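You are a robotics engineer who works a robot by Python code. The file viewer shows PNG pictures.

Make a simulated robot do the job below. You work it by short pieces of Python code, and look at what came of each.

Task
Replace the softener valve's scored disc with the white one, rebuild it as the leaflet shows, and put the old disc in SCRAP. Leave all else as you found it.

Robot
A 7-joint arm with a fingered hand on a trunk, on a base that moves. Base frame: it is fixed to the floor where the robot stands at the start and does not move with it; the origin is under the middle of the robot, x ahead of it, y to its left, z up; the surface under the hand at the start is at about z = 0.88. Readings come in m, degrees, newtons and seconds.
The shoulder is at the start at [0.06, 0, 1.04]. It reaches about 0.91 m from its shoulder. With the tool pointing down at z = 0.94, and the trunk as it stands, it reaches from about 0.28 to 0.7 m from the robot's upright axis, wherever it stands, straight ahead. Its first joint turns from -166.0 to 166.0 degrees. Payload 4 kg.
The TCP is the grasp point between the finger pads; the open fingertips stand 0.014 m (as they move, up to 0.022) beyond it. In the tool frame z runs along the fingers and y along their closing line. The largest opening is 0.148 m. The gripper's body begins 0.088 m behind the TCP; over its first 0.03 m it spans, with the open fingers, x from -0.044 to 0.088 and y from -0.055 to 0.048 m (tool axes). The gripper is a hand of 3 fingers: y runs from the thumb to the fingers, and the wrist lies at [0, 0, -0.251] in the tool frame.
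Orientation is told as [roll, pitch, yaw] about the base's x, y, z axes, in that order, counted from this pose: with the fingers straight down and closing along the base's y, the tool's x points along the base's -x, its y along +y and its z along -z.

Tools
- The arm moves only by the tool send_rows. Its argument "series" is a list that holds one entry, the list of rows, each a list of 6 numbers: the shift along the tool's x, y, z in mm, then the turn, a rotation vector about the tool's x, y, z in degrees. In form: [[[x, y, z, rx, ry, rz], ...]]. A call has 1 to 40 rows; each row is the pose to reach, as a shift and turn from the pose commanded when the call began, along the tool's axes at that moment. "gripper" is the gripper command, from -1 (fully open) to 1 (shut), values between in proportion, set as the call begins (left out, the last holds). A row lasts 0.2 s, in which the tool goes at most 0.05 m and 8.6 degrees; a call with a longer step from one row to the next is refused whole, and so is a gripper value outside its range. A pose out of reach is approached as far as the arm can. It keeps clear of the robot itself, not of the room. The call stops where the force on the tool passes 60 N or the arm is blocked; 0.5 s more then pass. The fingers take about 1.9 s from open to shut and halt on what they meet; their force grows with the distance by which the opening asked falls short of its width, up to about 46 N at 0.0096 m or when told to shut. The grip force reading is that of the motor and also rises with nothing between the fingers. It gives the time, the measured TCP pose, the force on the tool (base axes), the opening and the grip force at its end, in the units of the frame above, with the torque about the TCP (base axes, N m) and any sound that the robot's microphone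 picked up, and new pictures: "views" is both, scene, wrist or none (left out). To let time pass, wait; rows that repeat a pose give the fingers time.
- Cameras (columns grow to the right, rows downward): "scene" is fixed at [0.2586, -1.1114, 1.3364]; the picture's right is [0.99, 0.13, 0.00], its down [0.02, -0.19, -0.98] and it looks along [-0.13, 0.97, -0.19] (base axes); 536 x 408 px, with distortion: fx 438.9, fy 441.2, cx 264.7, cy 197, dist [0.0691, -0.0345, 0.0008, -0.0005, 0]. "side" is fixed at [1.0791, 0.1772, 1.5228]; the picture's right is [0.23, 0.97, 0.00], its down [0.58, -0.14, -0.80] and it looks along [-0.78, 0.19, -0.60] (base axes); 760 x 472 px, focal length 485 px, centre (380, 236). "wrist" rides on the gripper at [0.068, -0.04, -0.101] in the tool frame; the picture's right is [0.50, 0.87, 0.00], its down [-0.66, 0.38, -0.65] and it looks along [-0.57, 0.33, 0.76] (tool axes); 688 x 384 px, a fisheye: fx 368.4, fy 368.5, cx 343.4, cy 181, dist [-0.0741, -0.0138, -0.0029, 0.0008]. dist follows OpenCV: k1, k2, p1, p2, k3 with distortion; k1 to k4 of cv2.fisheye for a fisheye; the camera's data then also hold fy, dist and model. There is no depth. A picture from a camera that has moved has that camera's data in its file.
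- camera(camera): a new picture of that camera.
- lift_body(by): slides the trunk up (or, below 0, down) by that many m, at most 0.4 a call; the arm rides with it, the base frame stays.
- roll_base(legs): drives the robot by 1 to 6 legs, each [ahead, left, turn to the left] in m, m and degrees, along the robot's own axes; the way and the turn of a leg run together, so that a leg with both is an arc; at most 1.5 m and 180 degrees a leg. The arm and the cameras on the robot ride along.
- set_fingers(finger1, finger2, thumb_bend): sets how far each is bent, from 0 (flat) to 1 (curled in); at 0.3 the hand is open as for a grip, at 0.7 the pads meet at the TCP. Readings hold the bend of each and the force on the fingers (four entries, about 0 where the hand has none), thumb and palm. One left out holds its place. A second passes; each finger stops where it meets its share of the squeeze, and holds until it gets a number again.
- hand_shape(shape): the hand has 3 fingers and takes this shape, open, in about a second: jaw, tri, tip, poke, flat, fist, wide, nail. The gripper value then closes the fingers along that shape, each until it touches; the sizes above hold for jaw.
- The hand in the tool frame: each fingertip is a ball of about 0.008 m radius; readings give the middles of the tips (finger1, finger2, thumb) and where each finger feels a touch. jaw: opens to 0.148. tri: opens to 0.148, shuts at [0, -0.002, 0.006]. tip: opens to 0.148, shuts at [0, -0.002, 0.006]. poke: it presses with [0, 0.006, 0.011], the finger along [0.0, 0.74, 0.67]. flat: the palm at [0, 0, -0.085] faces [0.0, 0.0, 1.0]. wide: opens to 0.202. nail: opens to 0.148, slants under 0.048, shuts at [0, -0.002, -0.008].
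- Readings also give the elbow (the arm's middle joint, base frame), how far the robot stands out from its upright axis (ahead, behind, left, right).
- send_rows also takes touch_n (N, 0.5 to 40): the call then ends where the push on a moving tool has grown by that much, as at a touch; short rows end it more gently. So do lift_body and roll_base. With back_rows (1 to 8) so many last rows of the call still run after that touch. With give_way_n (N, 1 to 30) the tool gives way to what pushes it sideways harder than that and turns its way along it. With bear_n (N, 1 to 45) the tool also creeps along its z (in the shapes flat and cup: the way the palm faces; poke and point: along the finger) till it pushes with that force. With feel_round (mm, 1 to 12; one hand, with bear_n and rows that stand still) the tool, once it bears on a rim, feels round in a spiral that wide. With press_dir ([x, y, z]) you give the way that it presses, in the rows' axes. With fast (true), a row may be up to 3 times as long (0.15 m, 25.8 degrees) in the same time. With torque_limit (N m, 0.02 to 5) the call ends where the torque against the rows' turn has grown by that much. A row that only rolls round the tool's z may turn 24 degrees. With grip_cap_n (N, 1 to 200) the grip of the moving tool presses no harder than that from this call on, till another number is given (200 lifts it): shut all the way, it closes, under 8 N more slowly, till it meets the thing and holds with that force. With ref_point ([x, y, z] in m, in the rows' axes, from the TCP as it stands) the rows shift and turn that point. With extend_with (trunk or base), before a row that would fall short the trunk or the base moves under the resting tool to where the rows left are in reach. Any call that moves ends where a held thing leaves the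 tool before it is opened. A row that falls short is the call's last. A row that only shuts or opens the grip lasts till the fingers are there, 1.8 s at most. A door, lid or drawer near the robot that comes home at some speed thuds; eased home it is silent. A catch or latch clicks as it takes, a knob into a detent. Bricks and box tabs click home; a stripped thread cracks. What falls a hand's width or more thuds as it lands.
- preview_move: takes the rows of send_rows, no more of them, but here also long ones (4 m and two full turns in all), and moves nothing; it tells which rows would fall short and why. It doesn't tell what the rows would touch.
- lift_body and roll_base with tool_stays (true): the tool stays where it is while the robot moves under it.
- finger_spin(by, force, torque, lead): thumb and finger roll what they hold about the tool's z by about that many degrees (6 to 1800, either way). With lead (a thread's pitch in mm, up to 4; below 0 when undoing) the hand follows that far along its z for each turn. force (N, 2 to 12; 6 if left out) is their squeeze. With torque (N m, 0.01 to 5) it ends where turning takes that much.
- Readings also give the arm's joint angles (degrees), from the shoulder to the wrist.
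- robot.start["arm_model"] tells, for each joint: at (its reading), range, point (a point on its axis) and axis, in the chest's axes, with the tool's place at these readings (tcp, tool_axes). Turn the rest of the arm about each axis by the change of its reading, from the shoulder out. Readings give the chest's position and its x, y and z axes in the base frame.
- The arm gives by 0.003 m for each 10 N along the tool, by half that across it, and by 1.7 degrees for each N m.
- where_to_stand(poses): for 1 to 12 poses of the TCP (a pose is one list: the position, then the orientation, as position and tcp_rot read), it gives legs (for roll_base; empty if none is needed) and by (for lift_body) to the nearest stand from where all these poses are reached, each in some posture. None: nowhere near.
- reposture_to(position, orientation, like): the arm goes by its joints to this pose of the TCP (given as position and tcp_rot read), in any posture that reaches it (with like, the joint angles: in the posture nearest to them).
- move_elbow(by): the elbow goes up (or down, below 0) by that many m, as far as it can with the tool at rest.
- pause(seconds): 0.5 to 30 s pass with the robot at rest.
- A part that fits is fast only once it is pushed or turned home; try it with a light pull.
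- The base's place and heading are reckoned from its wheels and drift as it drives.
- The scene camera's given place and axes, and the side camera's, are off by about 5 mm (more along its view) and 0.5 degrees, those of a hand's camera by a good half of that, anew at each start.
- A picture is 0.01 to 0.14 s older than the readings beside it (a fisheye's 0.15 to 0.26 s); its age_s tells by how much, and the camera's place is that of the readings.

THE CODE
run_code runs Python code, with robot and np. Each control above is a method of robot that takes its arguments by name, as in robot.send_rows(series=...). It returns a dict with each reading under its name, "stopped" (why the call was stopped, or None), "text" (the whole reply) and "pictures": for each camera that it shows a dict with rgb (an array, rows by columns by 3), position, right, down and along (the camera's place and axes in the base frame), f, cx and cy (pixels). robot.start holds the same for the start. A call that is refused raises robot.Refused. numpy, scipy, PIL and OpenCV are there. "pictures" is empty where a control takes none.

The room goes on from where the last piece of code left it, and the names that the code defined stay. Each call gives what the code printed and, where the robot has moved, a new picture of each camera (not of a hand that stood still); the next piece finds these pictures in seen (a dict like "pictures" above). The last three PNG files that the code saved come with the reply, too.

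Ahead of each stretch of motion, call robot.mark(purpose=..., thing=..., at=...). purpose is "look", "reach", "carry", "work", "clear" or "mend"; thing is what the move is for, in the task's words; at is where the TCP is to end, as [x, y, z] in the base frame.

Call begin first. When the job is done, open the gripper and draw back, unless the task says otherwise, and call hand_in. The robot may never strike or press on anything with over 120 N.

Request:
begin()

```text
The code runs in /workdir/runs/start0.
time: 0.0
position: [0.449, 0.1289, 1.1588]
tcp_rot: [-0.1, 0.1, -0.1]
ft_force: [0.1, -0.3, 0.4]
ft_torque: [-0.01, 0.01, -0.01]
grip_width: 0.148
grasp_force: 0.1
shape: jaw
bend: [0.3, 0.3, 0.3]
finger forces: [0.0, 0.0, 0.0, 0.0, 0.0, 0.0]
fingertips: [[0.0716, 0.0409, 0.0061], [-0.0705, 0.0409, 0.0059], [-0.0006, -0.0824, 0.0068]]
joint angles: [5.3, 9.8, 28.2, 80.2, -4.6, 91.2, -67.5]
elbow: [0.1484, 0.0087, 1.3673]
trunk travel left (down, up): [-0.475, 0.115]
robot x, y, heading: [0.0009, 0.0011, 0.3]
stands out: [0.532, 0.285, 0.342, 0.261]
chest position: [0.0005, -0.0002, 1.0396]
chest axes: [[1.0, 0.0, 0.0], [0.0, 1.0, -0.0001], [0.0, 0.0001, 1.0]]
at 0 s; pictures: scene, wrist, side
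```

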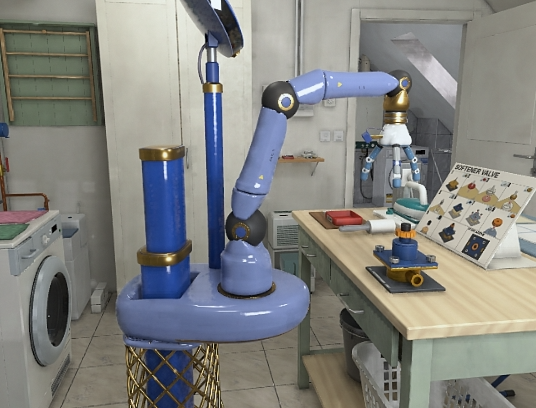

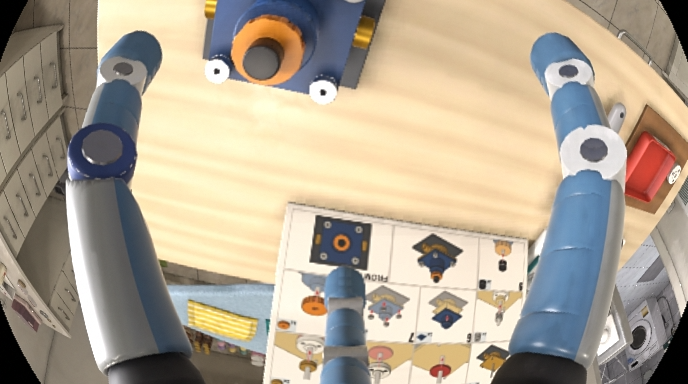

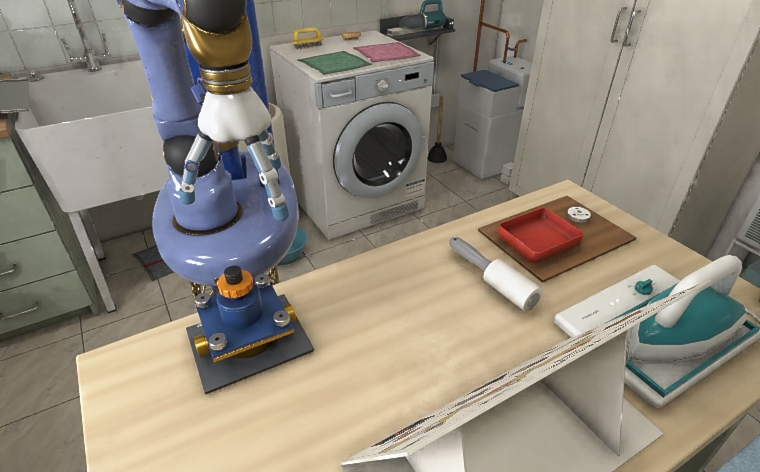

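```python
from PIL import Image
import cv2, json
print(robot.start.keys())
for k,v in robot.start['pictures'].items():
    print(k,{a:(b if a!='rgb' else b.shape) for a,b in v.items()})
print(robot.start['arm_model'])
def crop(p,box,s,name):
    im=Image.fromarray(p['rgb'] if isinstance(p,dict) else p).crop(box)
    im=im.resize((int(im.width*s),int(im.height*s)),Image.LANCZOS); im.save(name); return im
P=robot.start['pictures']
crop(P['scene'],(400,150,536,310),7,'a.png')
crop(P['wrist'],(250,190,560,384),4,'b.png')
crop(P['side'],(170,250,330,400),6,'c.png')
```

```text
dict_keys(['stopped', 'text', 'time', 'position', 'tcp_rot', 'ft_force', 'ft_torque', 'grip_width', 'grasp_force', 'shape', 'bend', 'finger forces', 'fingertips', 'joint angles', 'elbow', 'trunk travel left (down, up)', 'robot x, y, heading', 'stands out', 'chest position', 'chest axes', 'pictures', 'arm_model'])
scene {'position': array([ 0.2586, -1.1114,  1.3364]), 'right': array([0.9916, 0.1291, 0.    ]), 'down': array([ 0.0245, -0.1883, -0.9818]), 'along': array([-0.1267,  0.9736, -0.1899]), 'f': 438.9, 'cx': 264.7, 'cy': 197.0, 'fy': 441.2, 'dist': array([ 0.0691, -0.0345,  0.0008, -0.0005,  0.    ]), 'model': 'radial', 'age_s': 0.124, 'rgb': (408, 536, 3)}
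wrist {'position': array([0.3823, 0.089 , 1.2603]), 'right': array([-4.999e-01,  8.660e-01,  1.000e-04]), 'down': array([0.6551, 0.3781, 0.6542]), 'along': array([ 0.5665,  0.3271, -0.7564]), 'f': 368.4, 'cx': 343.4, 'cy': 181.0, 'fy': 368.5, 'dist': array([-0.0741, -0.0138, -0.0029,  0.0008]), 'model': 'fisheye', 'age_s': 0.192, 'rgb': (384, 688, 3)}
side {'position': array([1.0791, 0.1772, 1.5228]), 'right': array([0.2337, 0.9723, 0.    ]), 'down': array([ 0.5814, -0.1398, -0.8015]), 'along': array([-0.7793,  0.1874, -0.5979]), 'f': 484.6, 'cx': 380.0, 'cy': 236.0, 'age_s': 0.123, 'rgb': (472, 760, 3)}
{'at': [5.26, 9.78, 28.21, 80.17, -4.58, 91.16, -67.46], 'range': [[-164.0, 164.0], [-84.0, 118.0], [-147.0, 147.0], [2.0, 147.0], [-164.0, 164.0], [-115.0, 115.0], [-172.0, 172.0]], 'point': [[0.06, -0.0001, -0.1617], [0.06, -0.0001, 0.0002], [0.077, -0.0017, 0.0997], [0.15, 0.0089, 0.3264], [0.246, 0.0455, 0.365], [0.4491, 0.1297, 0.3696], [0.4492, 0.1297, 0.2996]], 'axis': [[0.0, 0.0001, -1.0], [0.0917, 0.9958, 0.0001], [0.1691, -0.0157, 0.9855], [-0.3831, 0.9202, 0.0804], [0.9236, 0.3828, 0.0209], [-0.3828, 0.9238, 0.0005], [0.0004, 0.0007, -1.0]], 'slides': [False, False, False, False, False, False, False], 'tcp': [0.4492, 0.1299, 0.1189], 'tool_axes': [[-1.0, 0.0005, -0.0004], [0.0005, 1.0, 0.0007], [0.0004, 0.0007, -1.0]]}
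at 0 s; pictures: a.png, b.png, c.png
```

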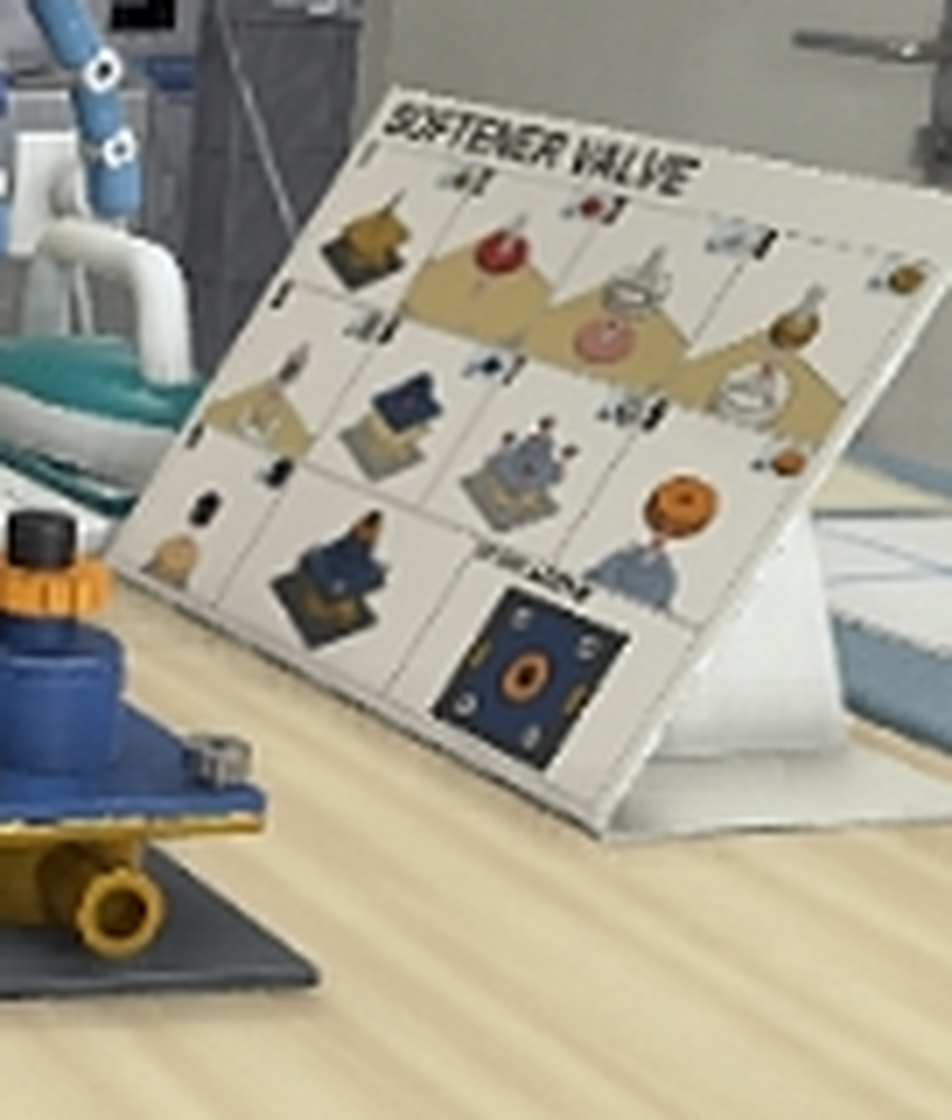

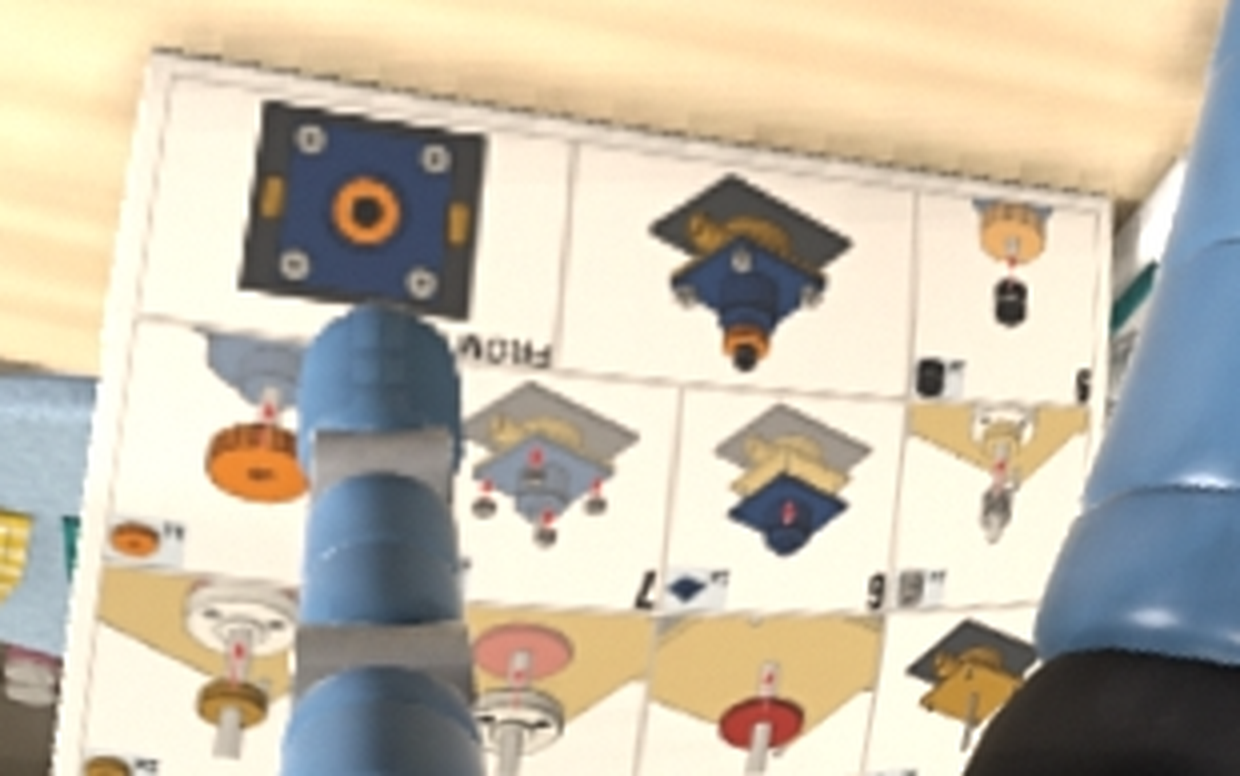

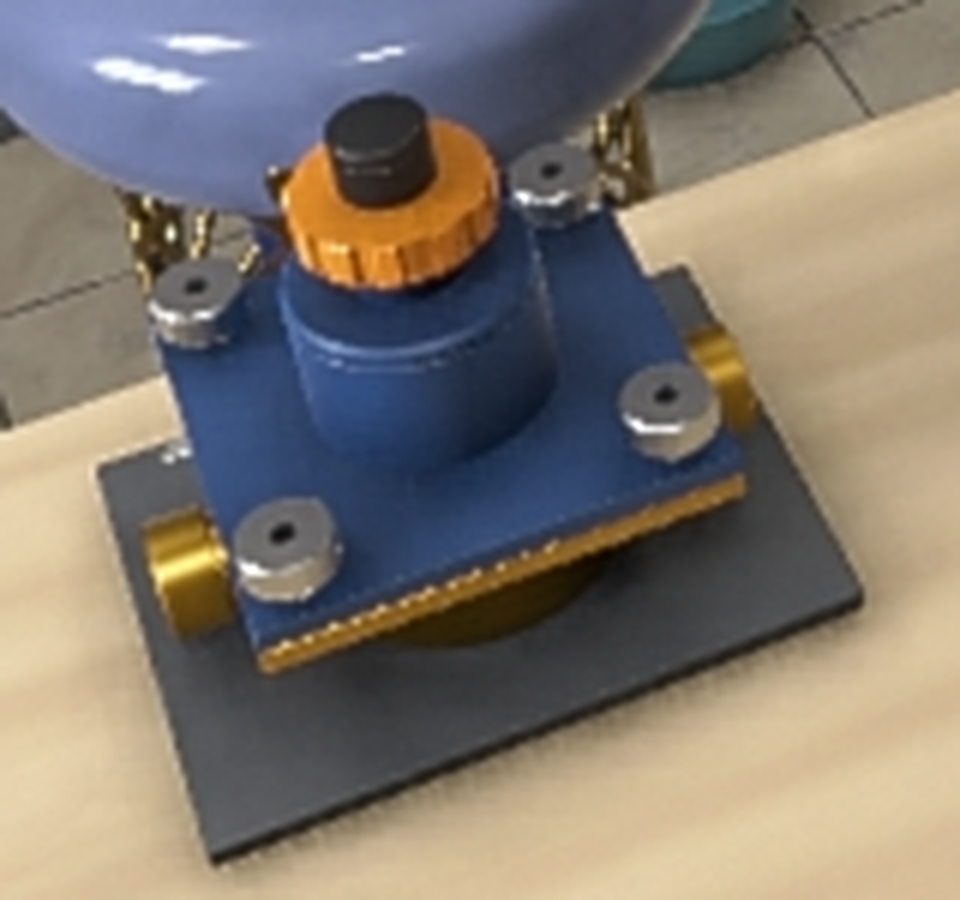

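```python
def avg(cam,n=8):
    L=[robot.camera(camera=cam)['pictures'][cam] for i in range(n)]
    p=dict(L[-1]); A=np.array([l['rgb'] for l in L]).astype(float)
    p['rgb']=np.clip(A.mean(0)+0.5,0,255).astype(np.uint8); 
    return p,A.std(0).mean()
S0,s=avg('scene');print(s)
D0,s=avg('side');print(s)
W0,s=avg('wrist');print(s)
crop(D0,(440,180,660,320),6,'a.png')
crop(W0,(180,0,410,120),6,'b.png')
crop(S0,(300,190,460,310),8,'c.png')
```

```text
0.6907497096843765
0.6905267498748243
4.621726001499184
at 0 s; pictures: a.png, b.png, c.png
```

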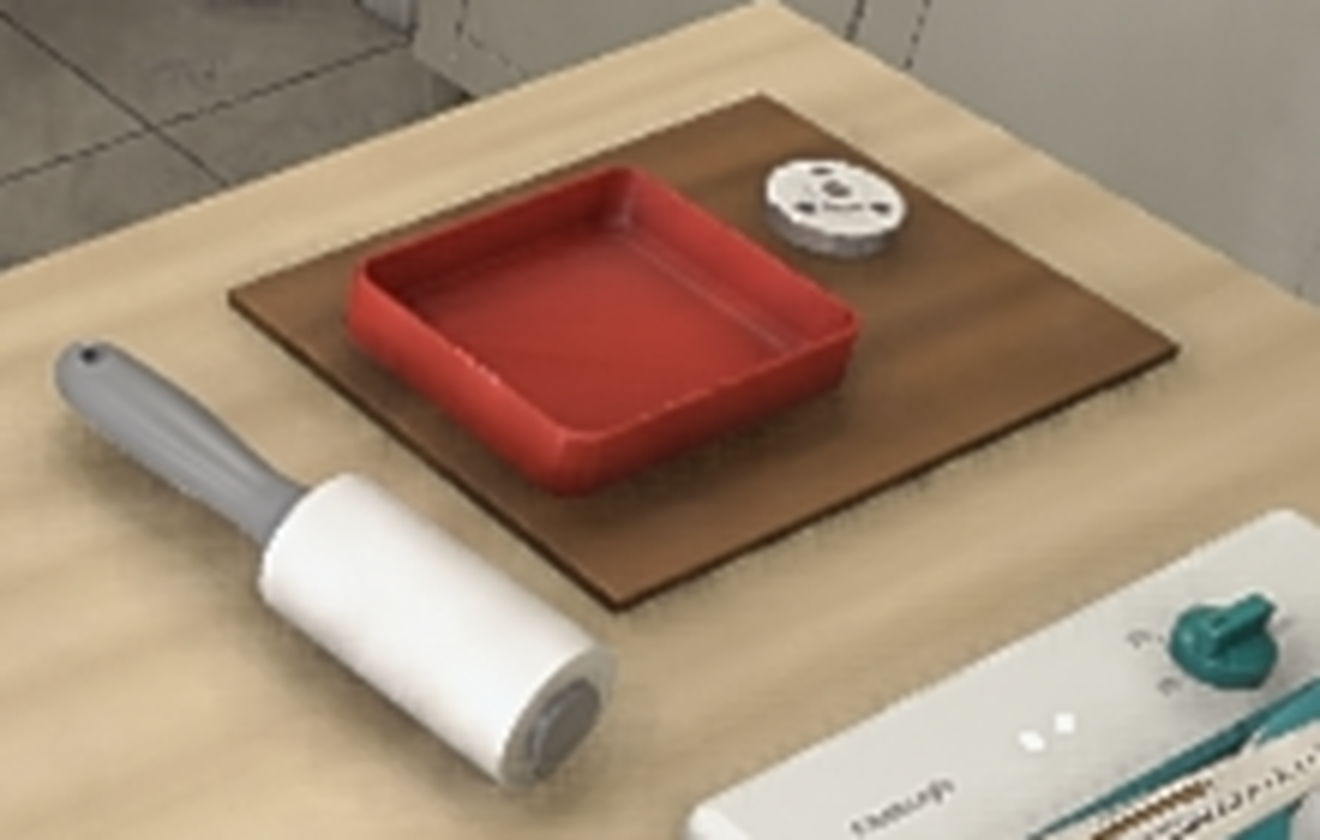

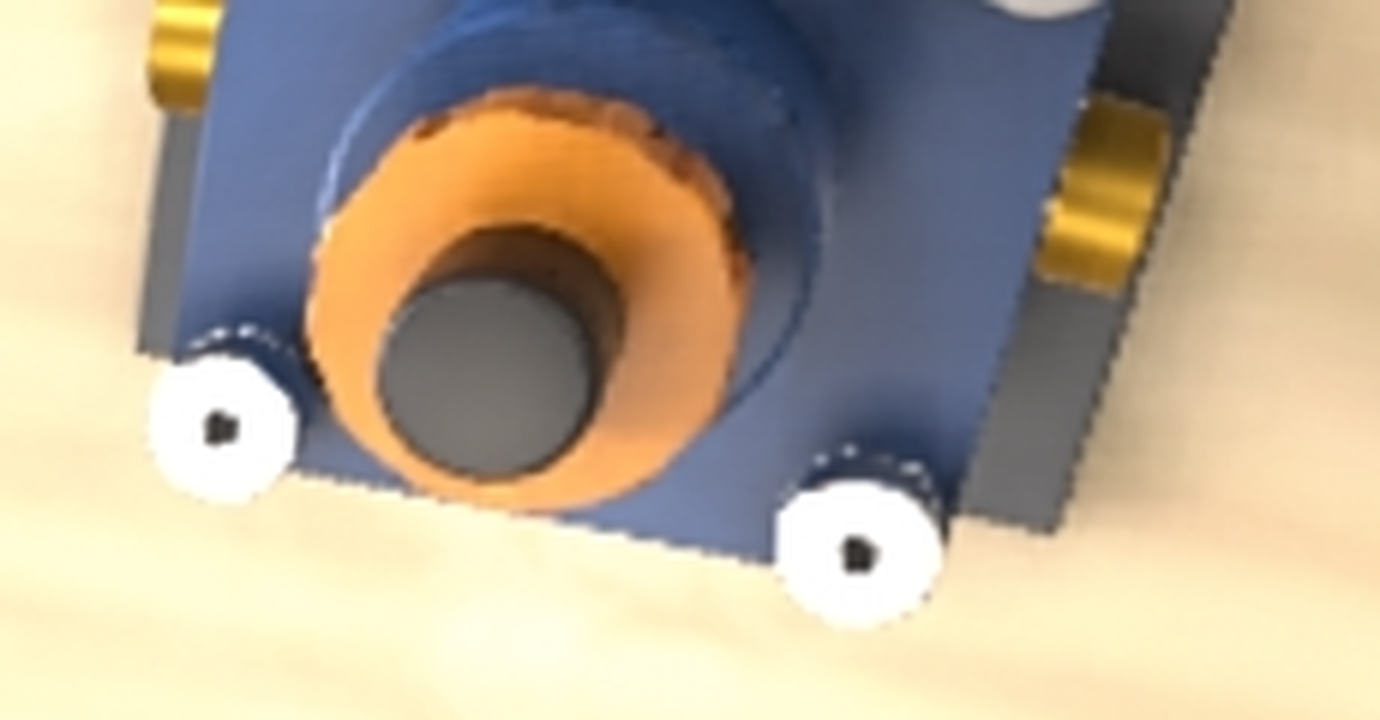

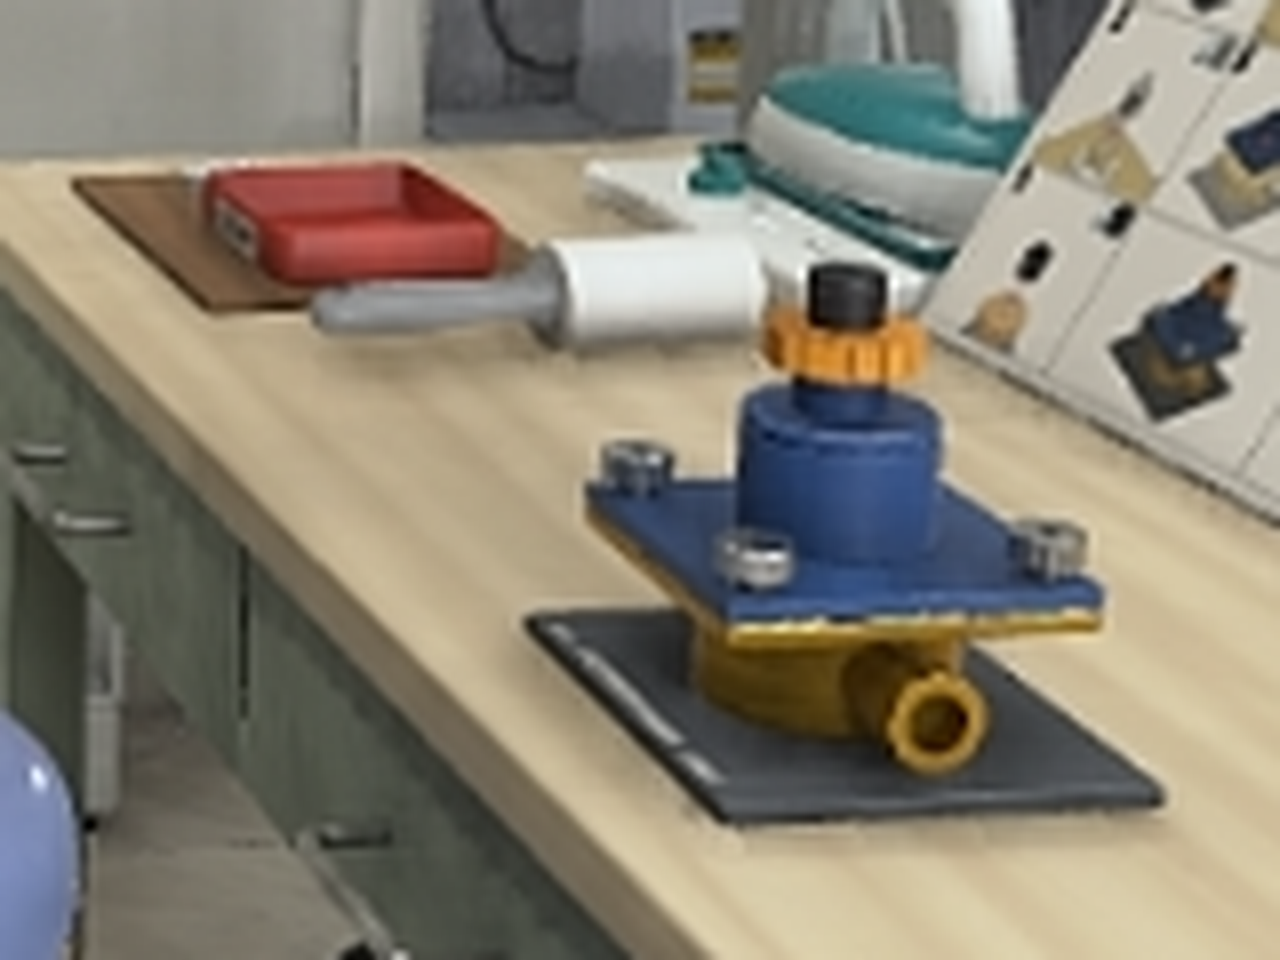

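```python
from scipy.spatial.transform import Rotation as Rot
from scipy.optimize import least_squares
def Kmat(p): return np.array([[p['f'],0,p['cx']],[0,p.get('fy',p['f']),p['cy']],[0,0,1.]])
def Rc(p): return np.array([p['right'],p['down'],p['along']])
def ray(p,u,v):
    K=Kmat(p); pt=np.array([[[u,v]]],float)
    if p.get('model')=='fisheye': n=cv2.fisheye.undistortPoints(pt,K,np.array(p['dist'],float))[0,0]
    elif 'dist' in p: n=cv2.undistortPoints(pt,K,np.array(p['dist'],float))[0,0]
    else: n=np.array([(u-p['cx'])/p['f'],(v-p['cy'])/p['f']])
    d=Rc(p).T@np.array([n[0],n[1],1]); return np.array(p['position']),d/np.linalg.norm(d)
def proj(p,X):
    X=np.atleast_2d(np.array(X,float)); c=(X-p['position'])@Rc(p).T
    fy=p.get('fy',p['f'])
    if p.get('model')=='fisheye':
        r=np.hypot(c[:,0],c[:,1]); th=np.arctan2(r,c[:,2]); k=p['dist']
        td=th*(1+k[0]*th**2+k[1]*th**4+k[2]*th**6+k[3]*th**8)
        x=c[:,0]/np.maximum(r,1e-12)*td; y=c[:,1]/np.maximum(r,1e-12)*td
    else:
        x=c[:,0]/c[:,2]; y=c[:,1]/c[:,2]
        if 'dist' in p:
            k1,k2,p1,p2,k3=p['dist']; r2=x*x+y*y; q=1+k1*r2+k2*r2**2+k3*r2**3
            x,y=x*q+2*p1*x*y+p2*(r2+2*x*x), y*q+p1*(r2+2*y*y)+2*p2*x*y
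    return np.stack([p['f']*x+p['cx'],fy*y+p['cy']],1)
def onz(p,u,v,z):
    o,d=ray(p,u,v); return o+d*(z-o[2])/d[2]
def tri(obs):
    A=np.zeros((3,3));b=np.zeros(3)
    for p,u,v in obs:
        o,d=ray(p,u,v); M=np.eye(3)-np.outer(d,d); A+=M;b+=M@o
    X=np.linalg.solve(A,b)
    return X.round(4),[ (proj(p,X)[0]-[u,v]).round(1).tolist() for p,u,v in obs]
def cp(box,s,x,y): return (box[0]+x/s-0.5, box[1]+y/s-0.5)
sd=lambda x,y:(D0,*cp((170,250),6,x,y))
wr=lambda x,y:(W0,*cp((180,0),6,x,y))
sc=lambda x,y:(S0,*cp((300,190),8,x,y))
print('cap',tri([sd(376,126),wr(485,376),sc(848,270)]))
print('cap sw',tri([sd(376,126),wr(485,376)]))
print('nut far right',tri([sd(284,534),wr(221,428),sc(1050,528)]))
print('nut far right',tri([sd(284,534),wr(221,428)]))
print('nut far left',tri([sd(666,396),wr(858,554)]))
print('nut near right',tri([sd(196,287),sc(755,540)]))
print('nut near left',tri([sd(549,171),sc(637,449)]))
print('base far right',tri([sd(213,853),wr(138,352),sc(1163,790)]))
print('base far left',tri([sd(862,593),wr(1055,532)]))
print('base near right',tri([sd(98,466),sc(725,812)]))
print('base near left',tri([sd(686,268),sc(527,620)]))
sd2=lambda x,y:(D0,*cp((440,180),6,x,y))
print('disc',onz(*sd2(836,192),0.894))
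for x,y in [(230,295),(762,95),(1180,345),(620,602)]: print('board',onz(*sd2(x,y),0.884))
print(tri([sd2(230,295),sc(212,308)]),tri([sd2(762,95),sc(73,178)]))
for x,y in [(355,265),(628,163),(862,322),(565,440)]: print('tray',onz(*sd2(x,y),0.908))
```

```text
cap (array([0.4855, 0.0878, 1.041 ]), [[-1.2, 0.9], [1.9, 1.2], [-0.4, -0.3]])
cap sw (array([0.4847, 0.088 , 1.0417]), [[-1.1, 0.2], [2.4, 0.7]])
nut far right (array([0.5468, 0.0524, 0.9653]), [[-1.1, 1.0], [1.1, 0.6], [-0.5, -0.3]])
nut far right (array([0.5459, 0.0528, 0.9662]), [[-1.0, 0.1], [1.5, 0.4]])
nut far left (array([0.5208, 0.149 , 0.966 ]), [[-0.8, 0.3], [1.5, 0.5]])
nut near right (array([0.45  , 0.0277, 0.965 ]), [[-0.2, 0.9], [-0.4, -0.4]])
nut near left (array([0.4244, 0.1238, 0.9652]), [[-0.1, 0.9], [-0.3, -0.4]])
base far right (array([0.5796, 0.0212, 0.8899]), [[-1.1, 0.9], [1.3, -0.3], [-0.2, -0.4]])
base far left (array([0.5339, 0.193 , 0.891 ]), [[-0.6, 0.3], [0.9, 0.3]])
base near right (array([ 0.4369, -0.0164,  0.8899]), [[-0.4, 1.4], [-0.7, -0.7]])
base near left (array([0.3919, 0.1562, 0.8891]), [[-0.2, 1.1], [-0.5, -0.6]])
disc [0.27495634 0.84664464 0.894     ]
board [0.2711082  0.59793464 0.884     ]
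board [0.1904933  0.86738556 0.884     ]
board [0.38169012 0.92417561 0.884     ]
board [0.46146684 0.65502765 0.884     ]
(array([0.2803, 0.5933, 0.8879]), [[-0.1, 1.2], [-0.3, -0.6]]) (array([0.2039, 0.8573, 0.8911]), [[-0.0, 0.8], [-0.2, -0.4]])
tray [0.29463887 0.63396116 0.908     ]
tray [0.25622176 0.76498716 0.908     ]
tray [0.36946252 0.79473248 0.908     ]
tray [0.40607958 0.65947728 0.908     ]
at 0 s; pictures: none, as the robot has not moved
```

```python
sa=lambda x,y:(S0,*cp((400,150),7,x,y))
wb=lambda x,y:(W0,*cp((250,190),4,x,y))
BR,e=tri([sa(603,835),wb(155,50)]);print(BR,e)
BL,e=tri([sa(100,565),wb(1112,195)]);print(BL,e)
for a,b in [((526,678),(366,211)),((681,502),(258,465)),((503,250),(762,718)),((206,508),(1010,302)),((793,330),(232,703)),((604,342),(520,650))]:
    print(tri([sa(*a),wb(*b)]))
print(tri([sa(392,88),(D0,712,283)]))
```

```text
[0.7394 0.2033 0.8834] [[-0.1, 0.1], [-0.1, 0.3]]
[0.6166 0.6067 0.8852] [[-0.2, 0.1], [-0.3, 0.4]]
(array([0.7338, 0.2882, 0.9253]), [[0.2, -0.1], [0.2, -0.4]])
(array([0.7845, 0.2749, 1.0101]), [[0.1, -0.1], [0.1, -0.2]])
(array([0.7708, 0.4837, 1.0839]), [[-0.1, 0.2], [-0.1, 0.5]])
(array([0.658 , 0.5561, 0.9316]), [[-0.2, 0.1], [-0.2, 0.5]])
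(array([0.8274, 0.2892, 1.0844]), [[0.2, -0.3], [0.1, -0.7]])
(array([0.7855, 0.3814, 1.0597]), [[0.1, -0.2], [0.1, -0.4]])
(array([0.7619, 0.6496, 1.1445]), [[0.3, 0.4], [0.2, -1.5]])
at 0 s; pictures: none, as the robot has not moved
```

```python
pts=np.array([BR,BL,[0.7338, 0.2882, 0.9253],[0.7845, 0.2749, 1.0101],[0.7708, 0.4837, 1.0839],[0.658 , 0.5561, 0.9316],[0.8274, 0.2892, 1.0844],[0.7855, 0.3814, 1.0597]])
c=pts.mean(0); n=np.linalg.svd(pts-c)[2][2]; 
if n[2]<0:n=-n
ex=(BR-BL); ex-=n*(ex@n); ex/=np.linalg.norm(ex); ey=np.cross(n,ex)
print(n,ex,ey)
LO=BL-n*((BL-c)@n)
def rect(p,O,ex,ey,x0,x1,y0,y1,ppm,name=None):
    xs=np.arange(x0,x1,1/ppm); ys=np.arange(y1,y0,-1/ppm)
    XX,YY=np.meshgrid(xs,ys); X=np.array(O)+XX[...,None]*np.array(ex)+YY[...,None]*np.array(ey)
    uv=proj(p,X.reshape(-1,3)).reshape(*XX.shape,2).astype(np.float32)
    im=cv2.remap(p['rgb'],uv[...,0],uv[...,1],cv2.INTER_LANCZOS4)
    if name: Image.fromarray(im).save(name)
    return im
Lex,Ley,Ln=ex,ey,n
rect(S0,LO,ex,ey,-0.01,0.43,-0.01,0.32,3000,'a.png');rect(W0,LO,ex,ey,-0.01,0.43,-0.01,0.32,3000,'b.png');
```

```text
[-0.83764149 -0.25038709  0.48545138] [ 0.28579854 -0.95828906 -0.00112576] [0.46548462 0.13779831 0.87426294]
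at 0 s; pictures: a.png, b.png
```

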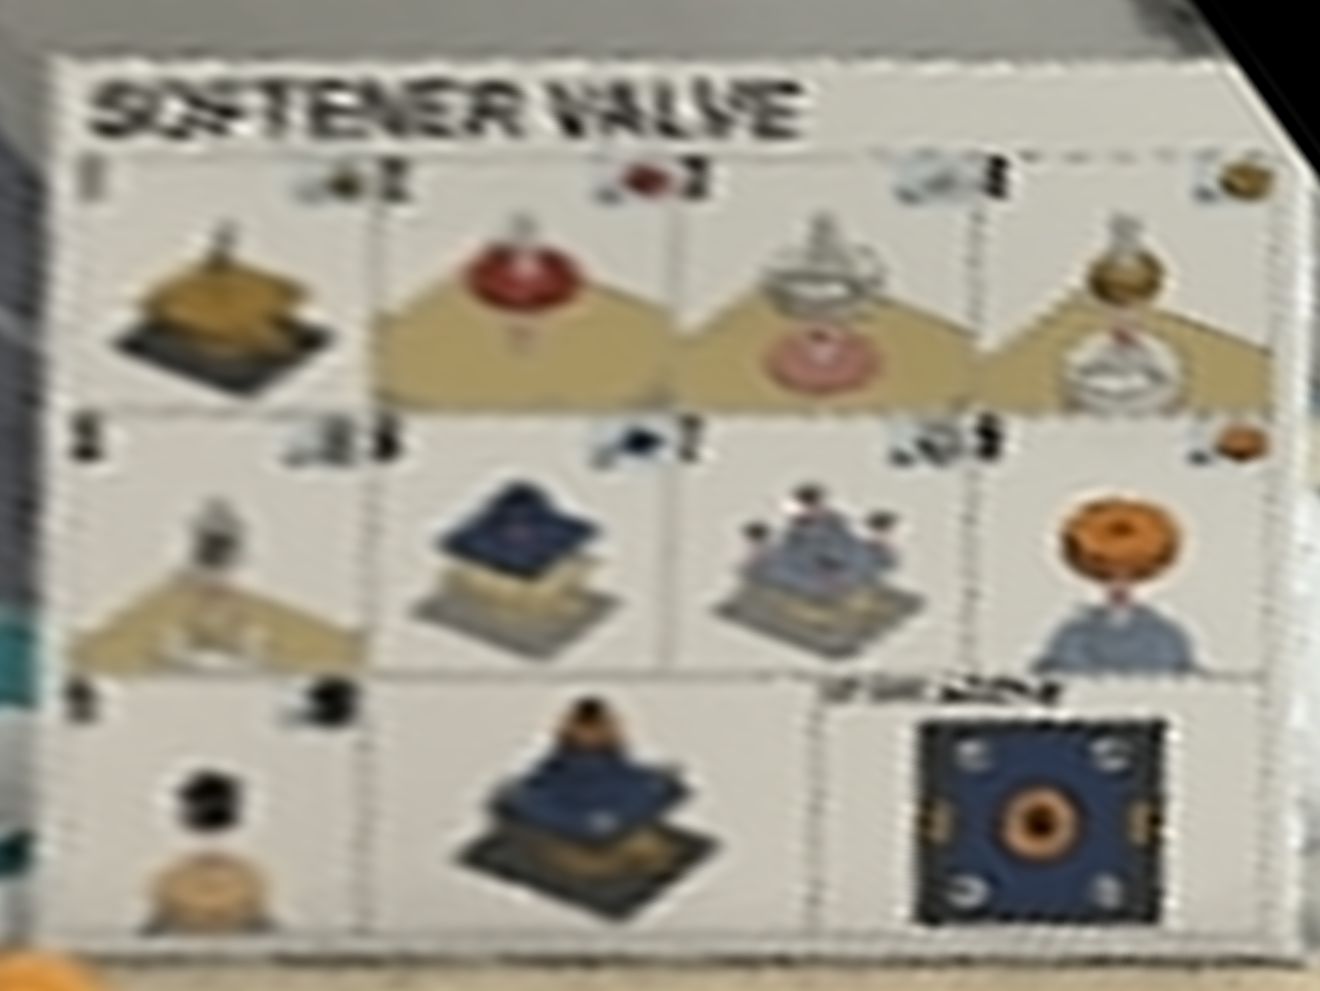

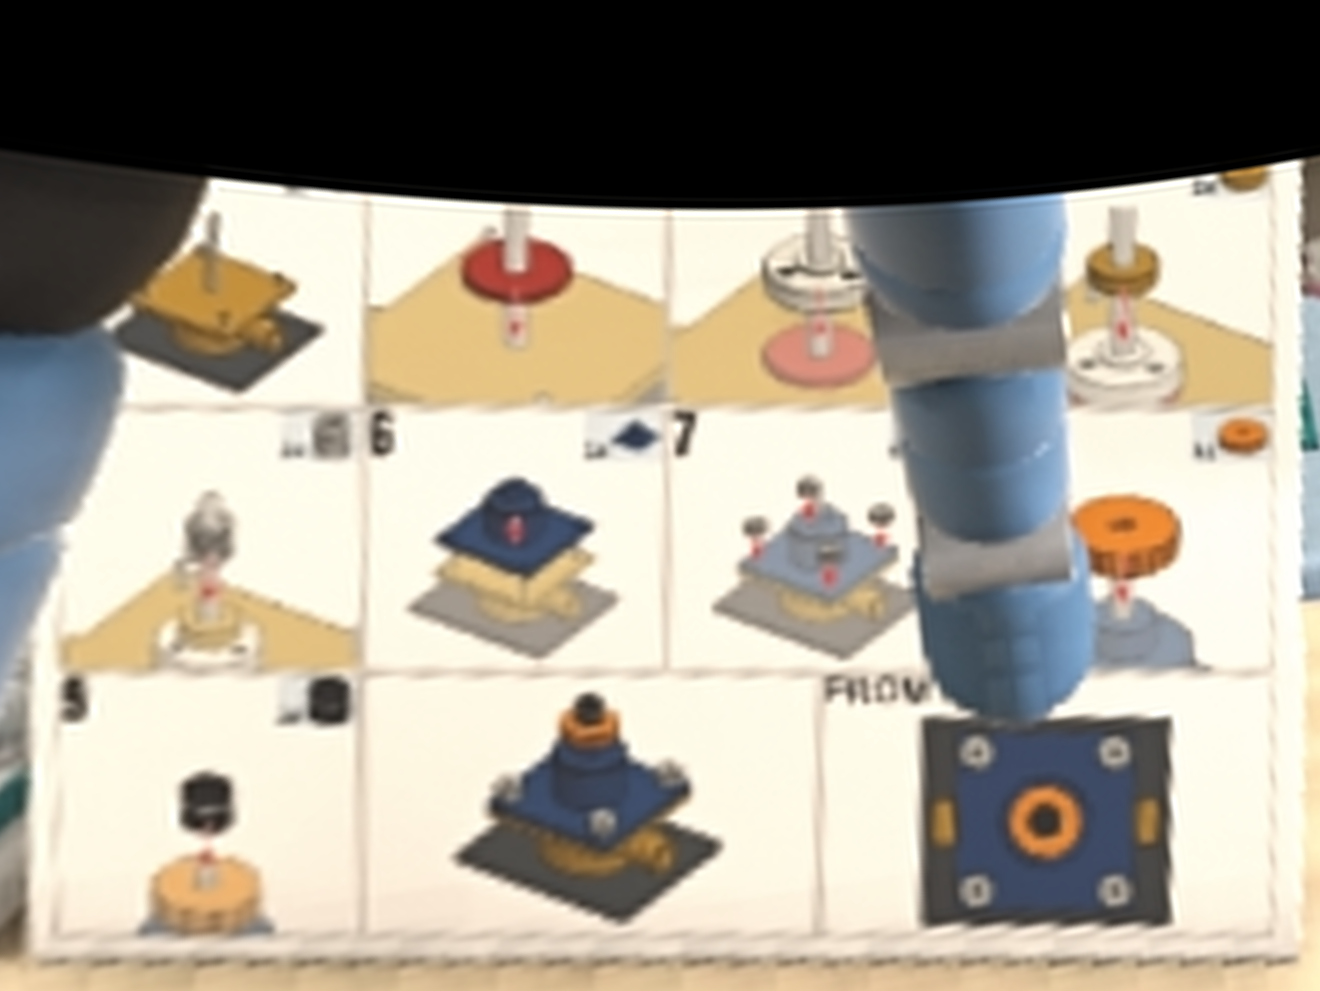

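```python
im=rect(D0,[0,0,0.885],[0,-1,0],[1,0,0],-1.0,0.3,-0.1,0.95,1000)
im=np.ascontiguousarray(im)
for y in np.arange(-0.3,1.01,0.1):
    u=int((1.0-y)*1000); cv2.line(im,(u,0),(u,1050),(0,0,255),1); cv2.putText(im,'%.1f'%y,(u+2,15),0,0.5,(255,0,0),1)
for x in np.arange(-0.1,0.95,0.1):
    v=int((0.95-x)*1000); cv2.line(im,(0,v),(1300,v),(0,0,255),1); cv2.putText(im,'%.1f'%x,(2,v-2),0,0.5,(255,0,0),1)
Image.fromarray(im).save('a.png')
crop(S0,(100,130,536,408),3,'b.png')
print(onz(D0,78,354,0.885),onz(D0,568,180,0.885))
```

```text
[ 0.4490972  -0.18676908  0.885     ] [0.12504627 0.91027446 0.885     ]
at 0 s; pictures: a.png, b.png
```

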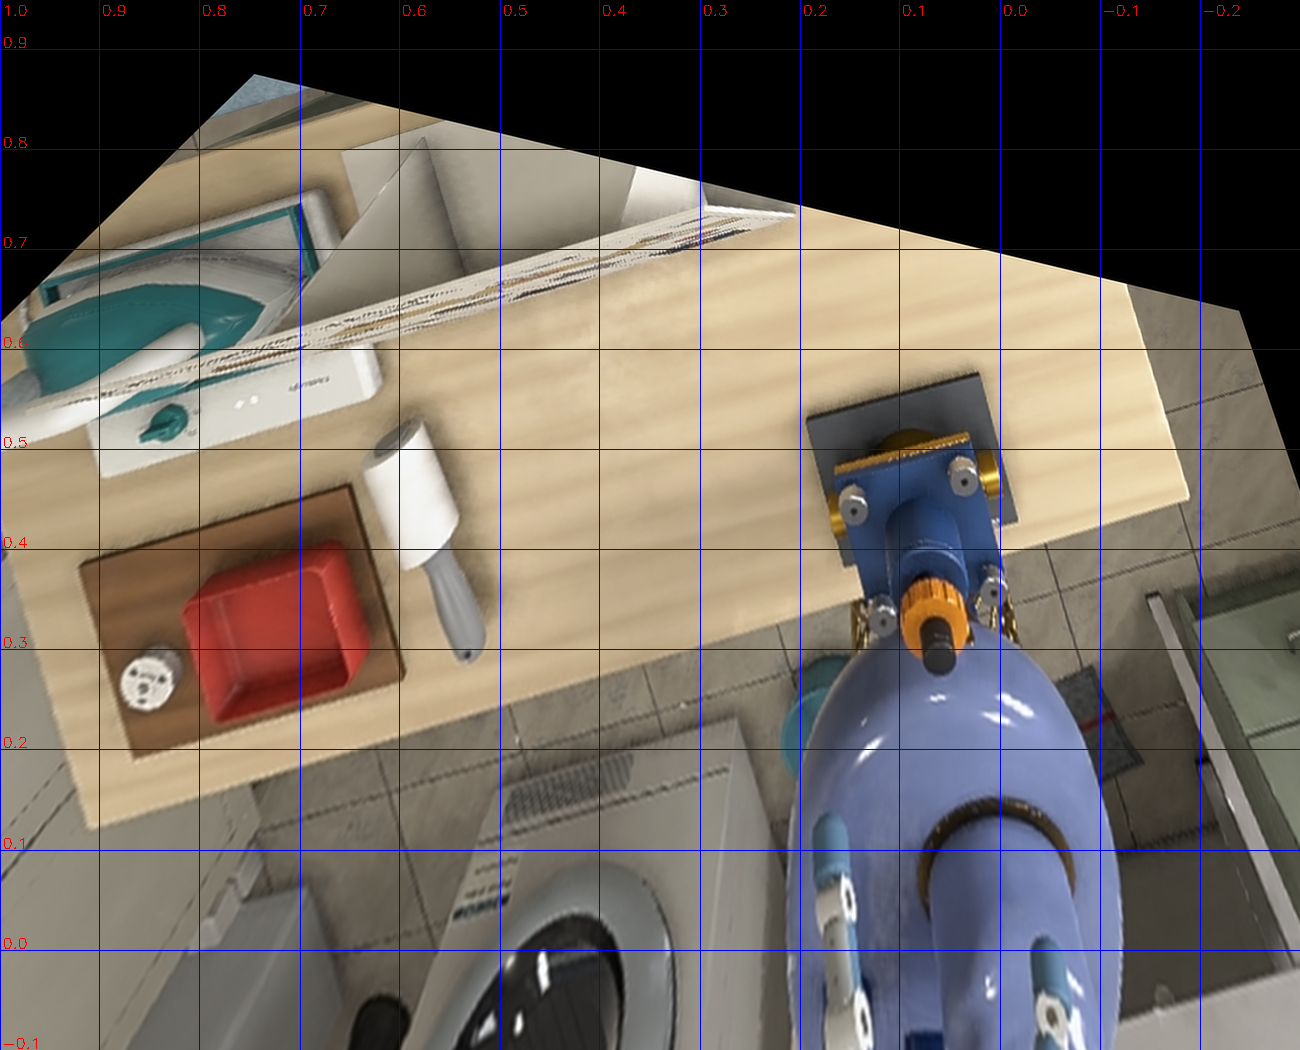

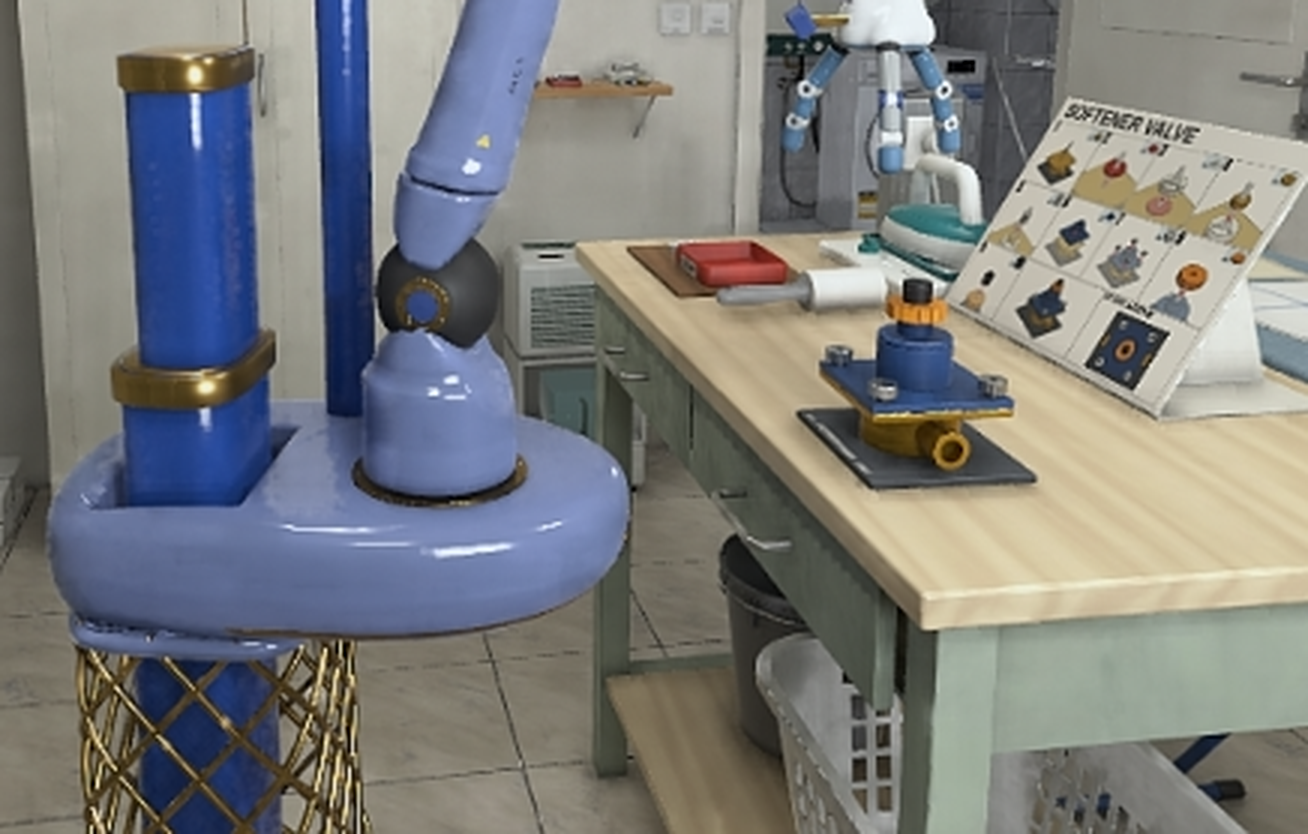

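```python
print('teal',onz(D0,295,250,0.05),'mat',onz(D0,160,265,0.0),'wash',onz(D0,330,238,0),onz(D0,425,205,0))
print('scene floor',onz(S0,250,407,0),onz(S0,300,407,0),onz(S0,100,407,0),'leg',onz(S0,302,387,0))
poses=[[0.546,0.052,0.96,0,0,0],[0.45,0.028,0.96,0,0,0],[0.4855,0.088,1.15,0,0,0],[0.28,0.845,0.89,0,0,0],[0.28,0.845,1.0,0,0,0],[0.33,0.71,0.9,0,0,0],[0.55,0.3,0.89,0,0,0]]
r=robot.where_to_stand(poses=poses);print(r['text'])
im=rect(D0,[0,0,0.0],[0,-1,0],[1,0,0],-1.5,0.8,-1.2,0.6,400,'a.png')
im=rect(S0,[0,0,0.0],[0,-1,0],[1,0,0],-2.5,0.8,-1.2,0.8,400,'b.png')
```

```text
teal [-0.82634654  0.20759593  0.05      ] mat [-0.92642677 -0.4414164   0.        ] wash [-0.94978698  0.39630398  0.        ] [-1.13503469  0.97569861  0.        ]
scene floor [-0.0451654   0.69882891  0.        ] [0.18361653 0.72886887 0.        ] [-0.73144895  0.61978115  0.        ] leg [0.18610898 0.8784174  0.        ]
legs: [[0.0, 0.375, 0.0]]
by: 0.1
at 0 s; pictures: scene, wrist, side, a.png, b.png
```

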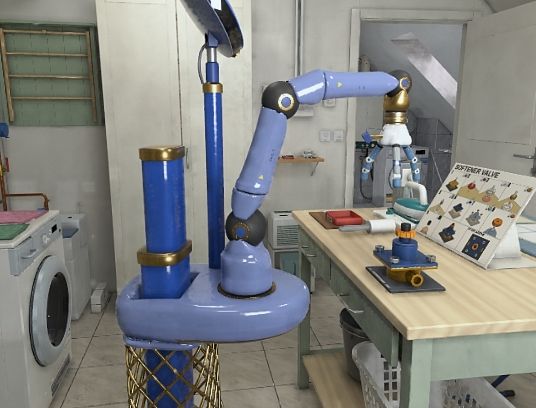

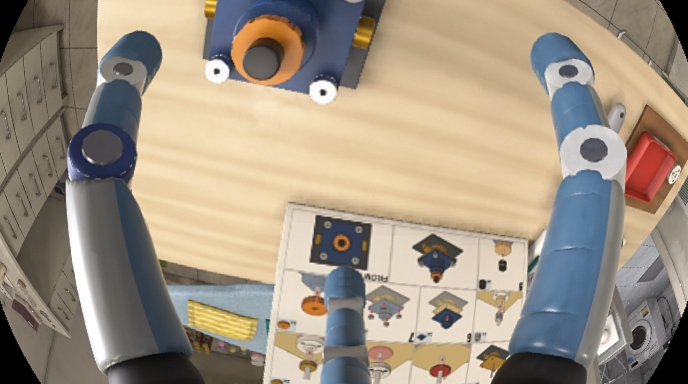

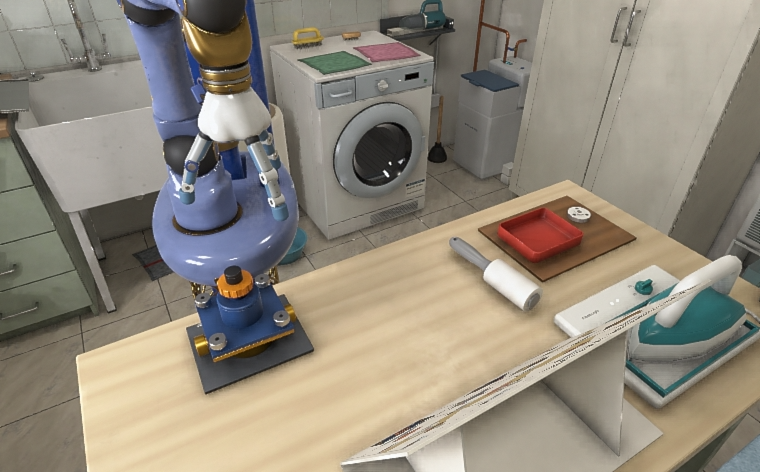

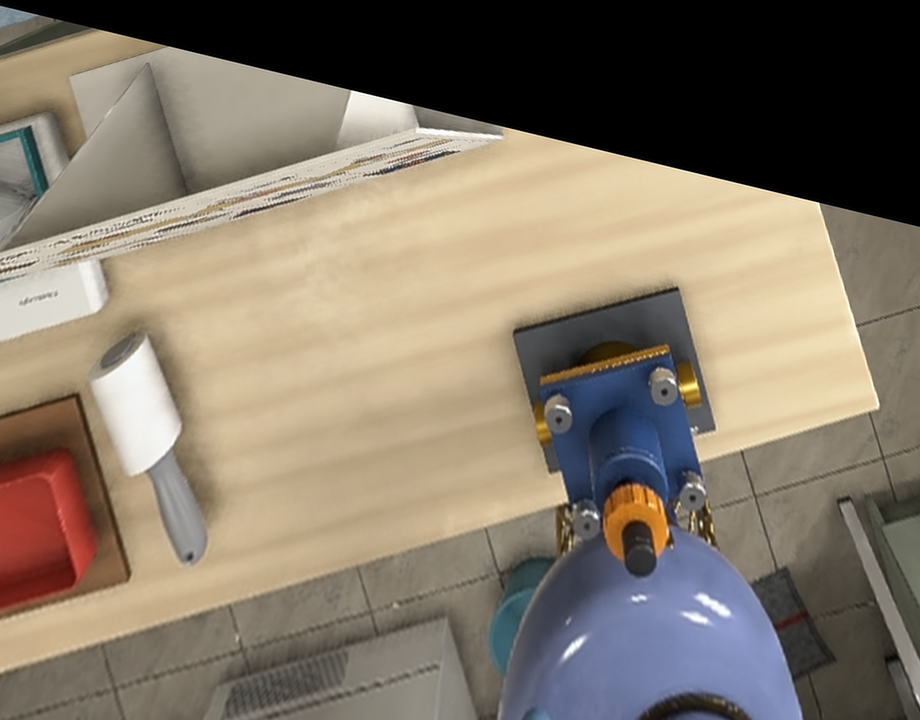

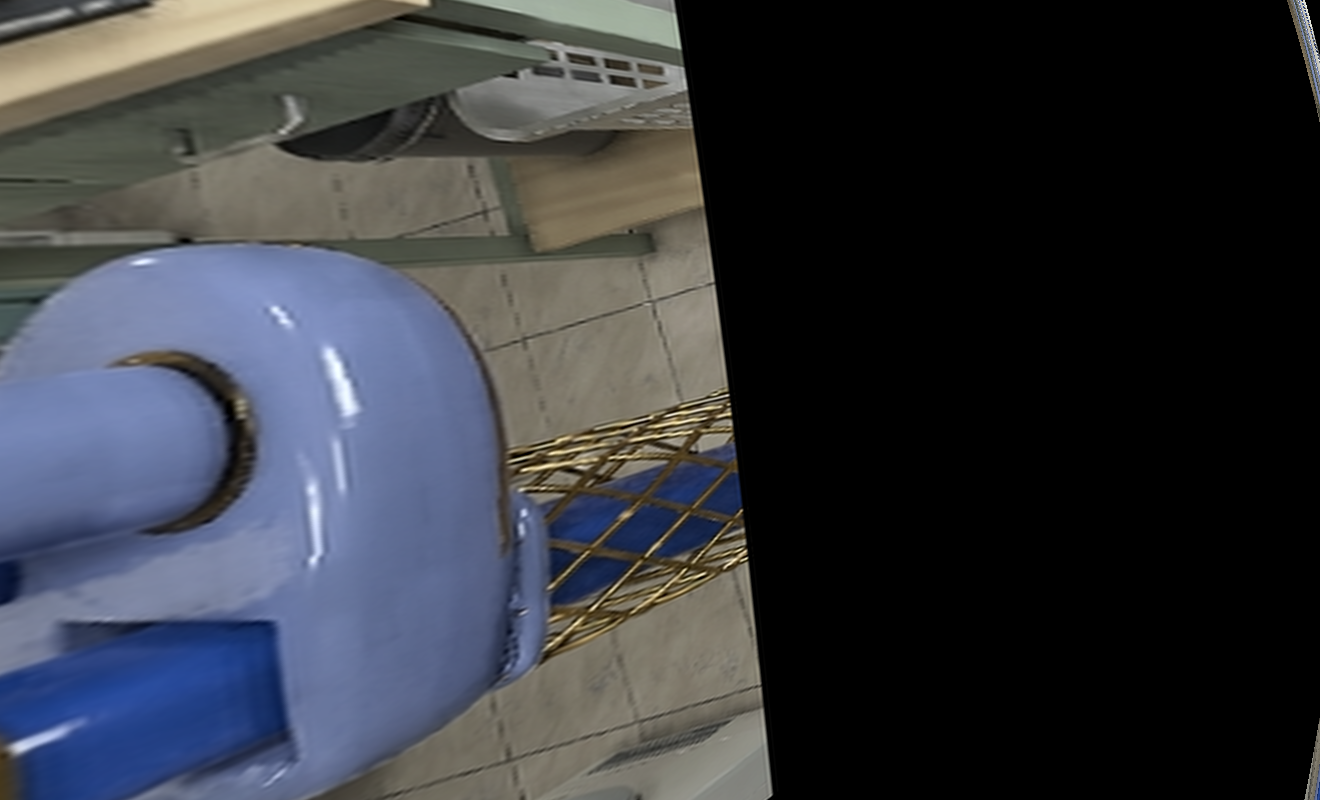

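```python
robot.mark(purpose='reach',thing='softener valve',at=[0.449,0.129,1.159])
r=robot.roll_base(legs=[[0.0,0.30,16.0]],tool_stays=True);print(r['text'])
if not r['stopped']:
    r=robot.lift_body(by=0.08,tool_stays=True);print(r['text'])
```

```text
time: 6.6
position: [0.4494, 0.1321, 1.158]
tcp_rot: [0.2, 0.1, -0.2]
ft_force: [-0.6, 0.6, -0.7]
ft_torque: [0.0, 0.02, 0.0]
grip_width: 0.148
grasp_force: 0.1
shape: jaw
bend: [0.3, 0.3, 0.3]
finger forces: [0.0, 0.1, 0.1, 0.0, 0.0, 0.0]
fingertips: [[0.0716, 0.0409, 0.0061], [-0.0705, 0.0409, 0.0059], [-0.0006, -0.0824, 0.0068]]
joint angles: [40.8, 20.5, 3.0, 64.2, -1.0, 95.5, -112.3]
elbow: [0.1549, 0.2554, 1.3419]
trunk travel left (down, up): [-0.475, 0.115]
robot x, y, heading: [-0.0392, 0.3038, 15.8]
stands out: [0.516, 0.306, 0.342, 0.385]
chest position: [-0.0402, 0.3024, 1.0397]
chest axes: [[0.963, 0.2696, 0.0], [-0.2696, 0.963, 0.0001], [0.0001, -0.0001, 1.0]]
time: 8.2
position: [0.4489, 0.1323, 1.1582]
tcp_rot: [0.2, 0.1, -0.2]
ft_force: [-0.2, 0.0, 0.1]
ft_torque: [0.0, -0.01, -0.02]
grip_width: 0.148
grasp_force: 0.1
shape: jaw
bend: [0.3, 0.3, 0.3]
finger forces: [0.0, 0.0, 0.1, 0.0, 0.0, 0.0]
fingertips: [[0.0716, 0.0409, 0.0061], [-0.0705, 0.0409, 0.0059], [-0.0006, -0.0824, 0.0068]]
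joint angles: [41.1, 19.4, 3.0, 79.8, -1.0, 81.0, -112.2]
elbow: [0.149, 0.2552, 1.4227]
trunk travel left (down, up): [-0.555, 0.035]
robot x, y, heading: [-0.0392, 0.3038, 15.8]
stands out: [0.517, 0.306, 0.342, 0.385]
chest position: [-0.0417, 0.3009, 1.1183]
chest axes: [[0.963, 0.2696, 0.0], [-0.2696, 0.963, 0.0], [0.0, 0.0, 1.0]]
at 8 s; pictures: scene, wrist, side
```

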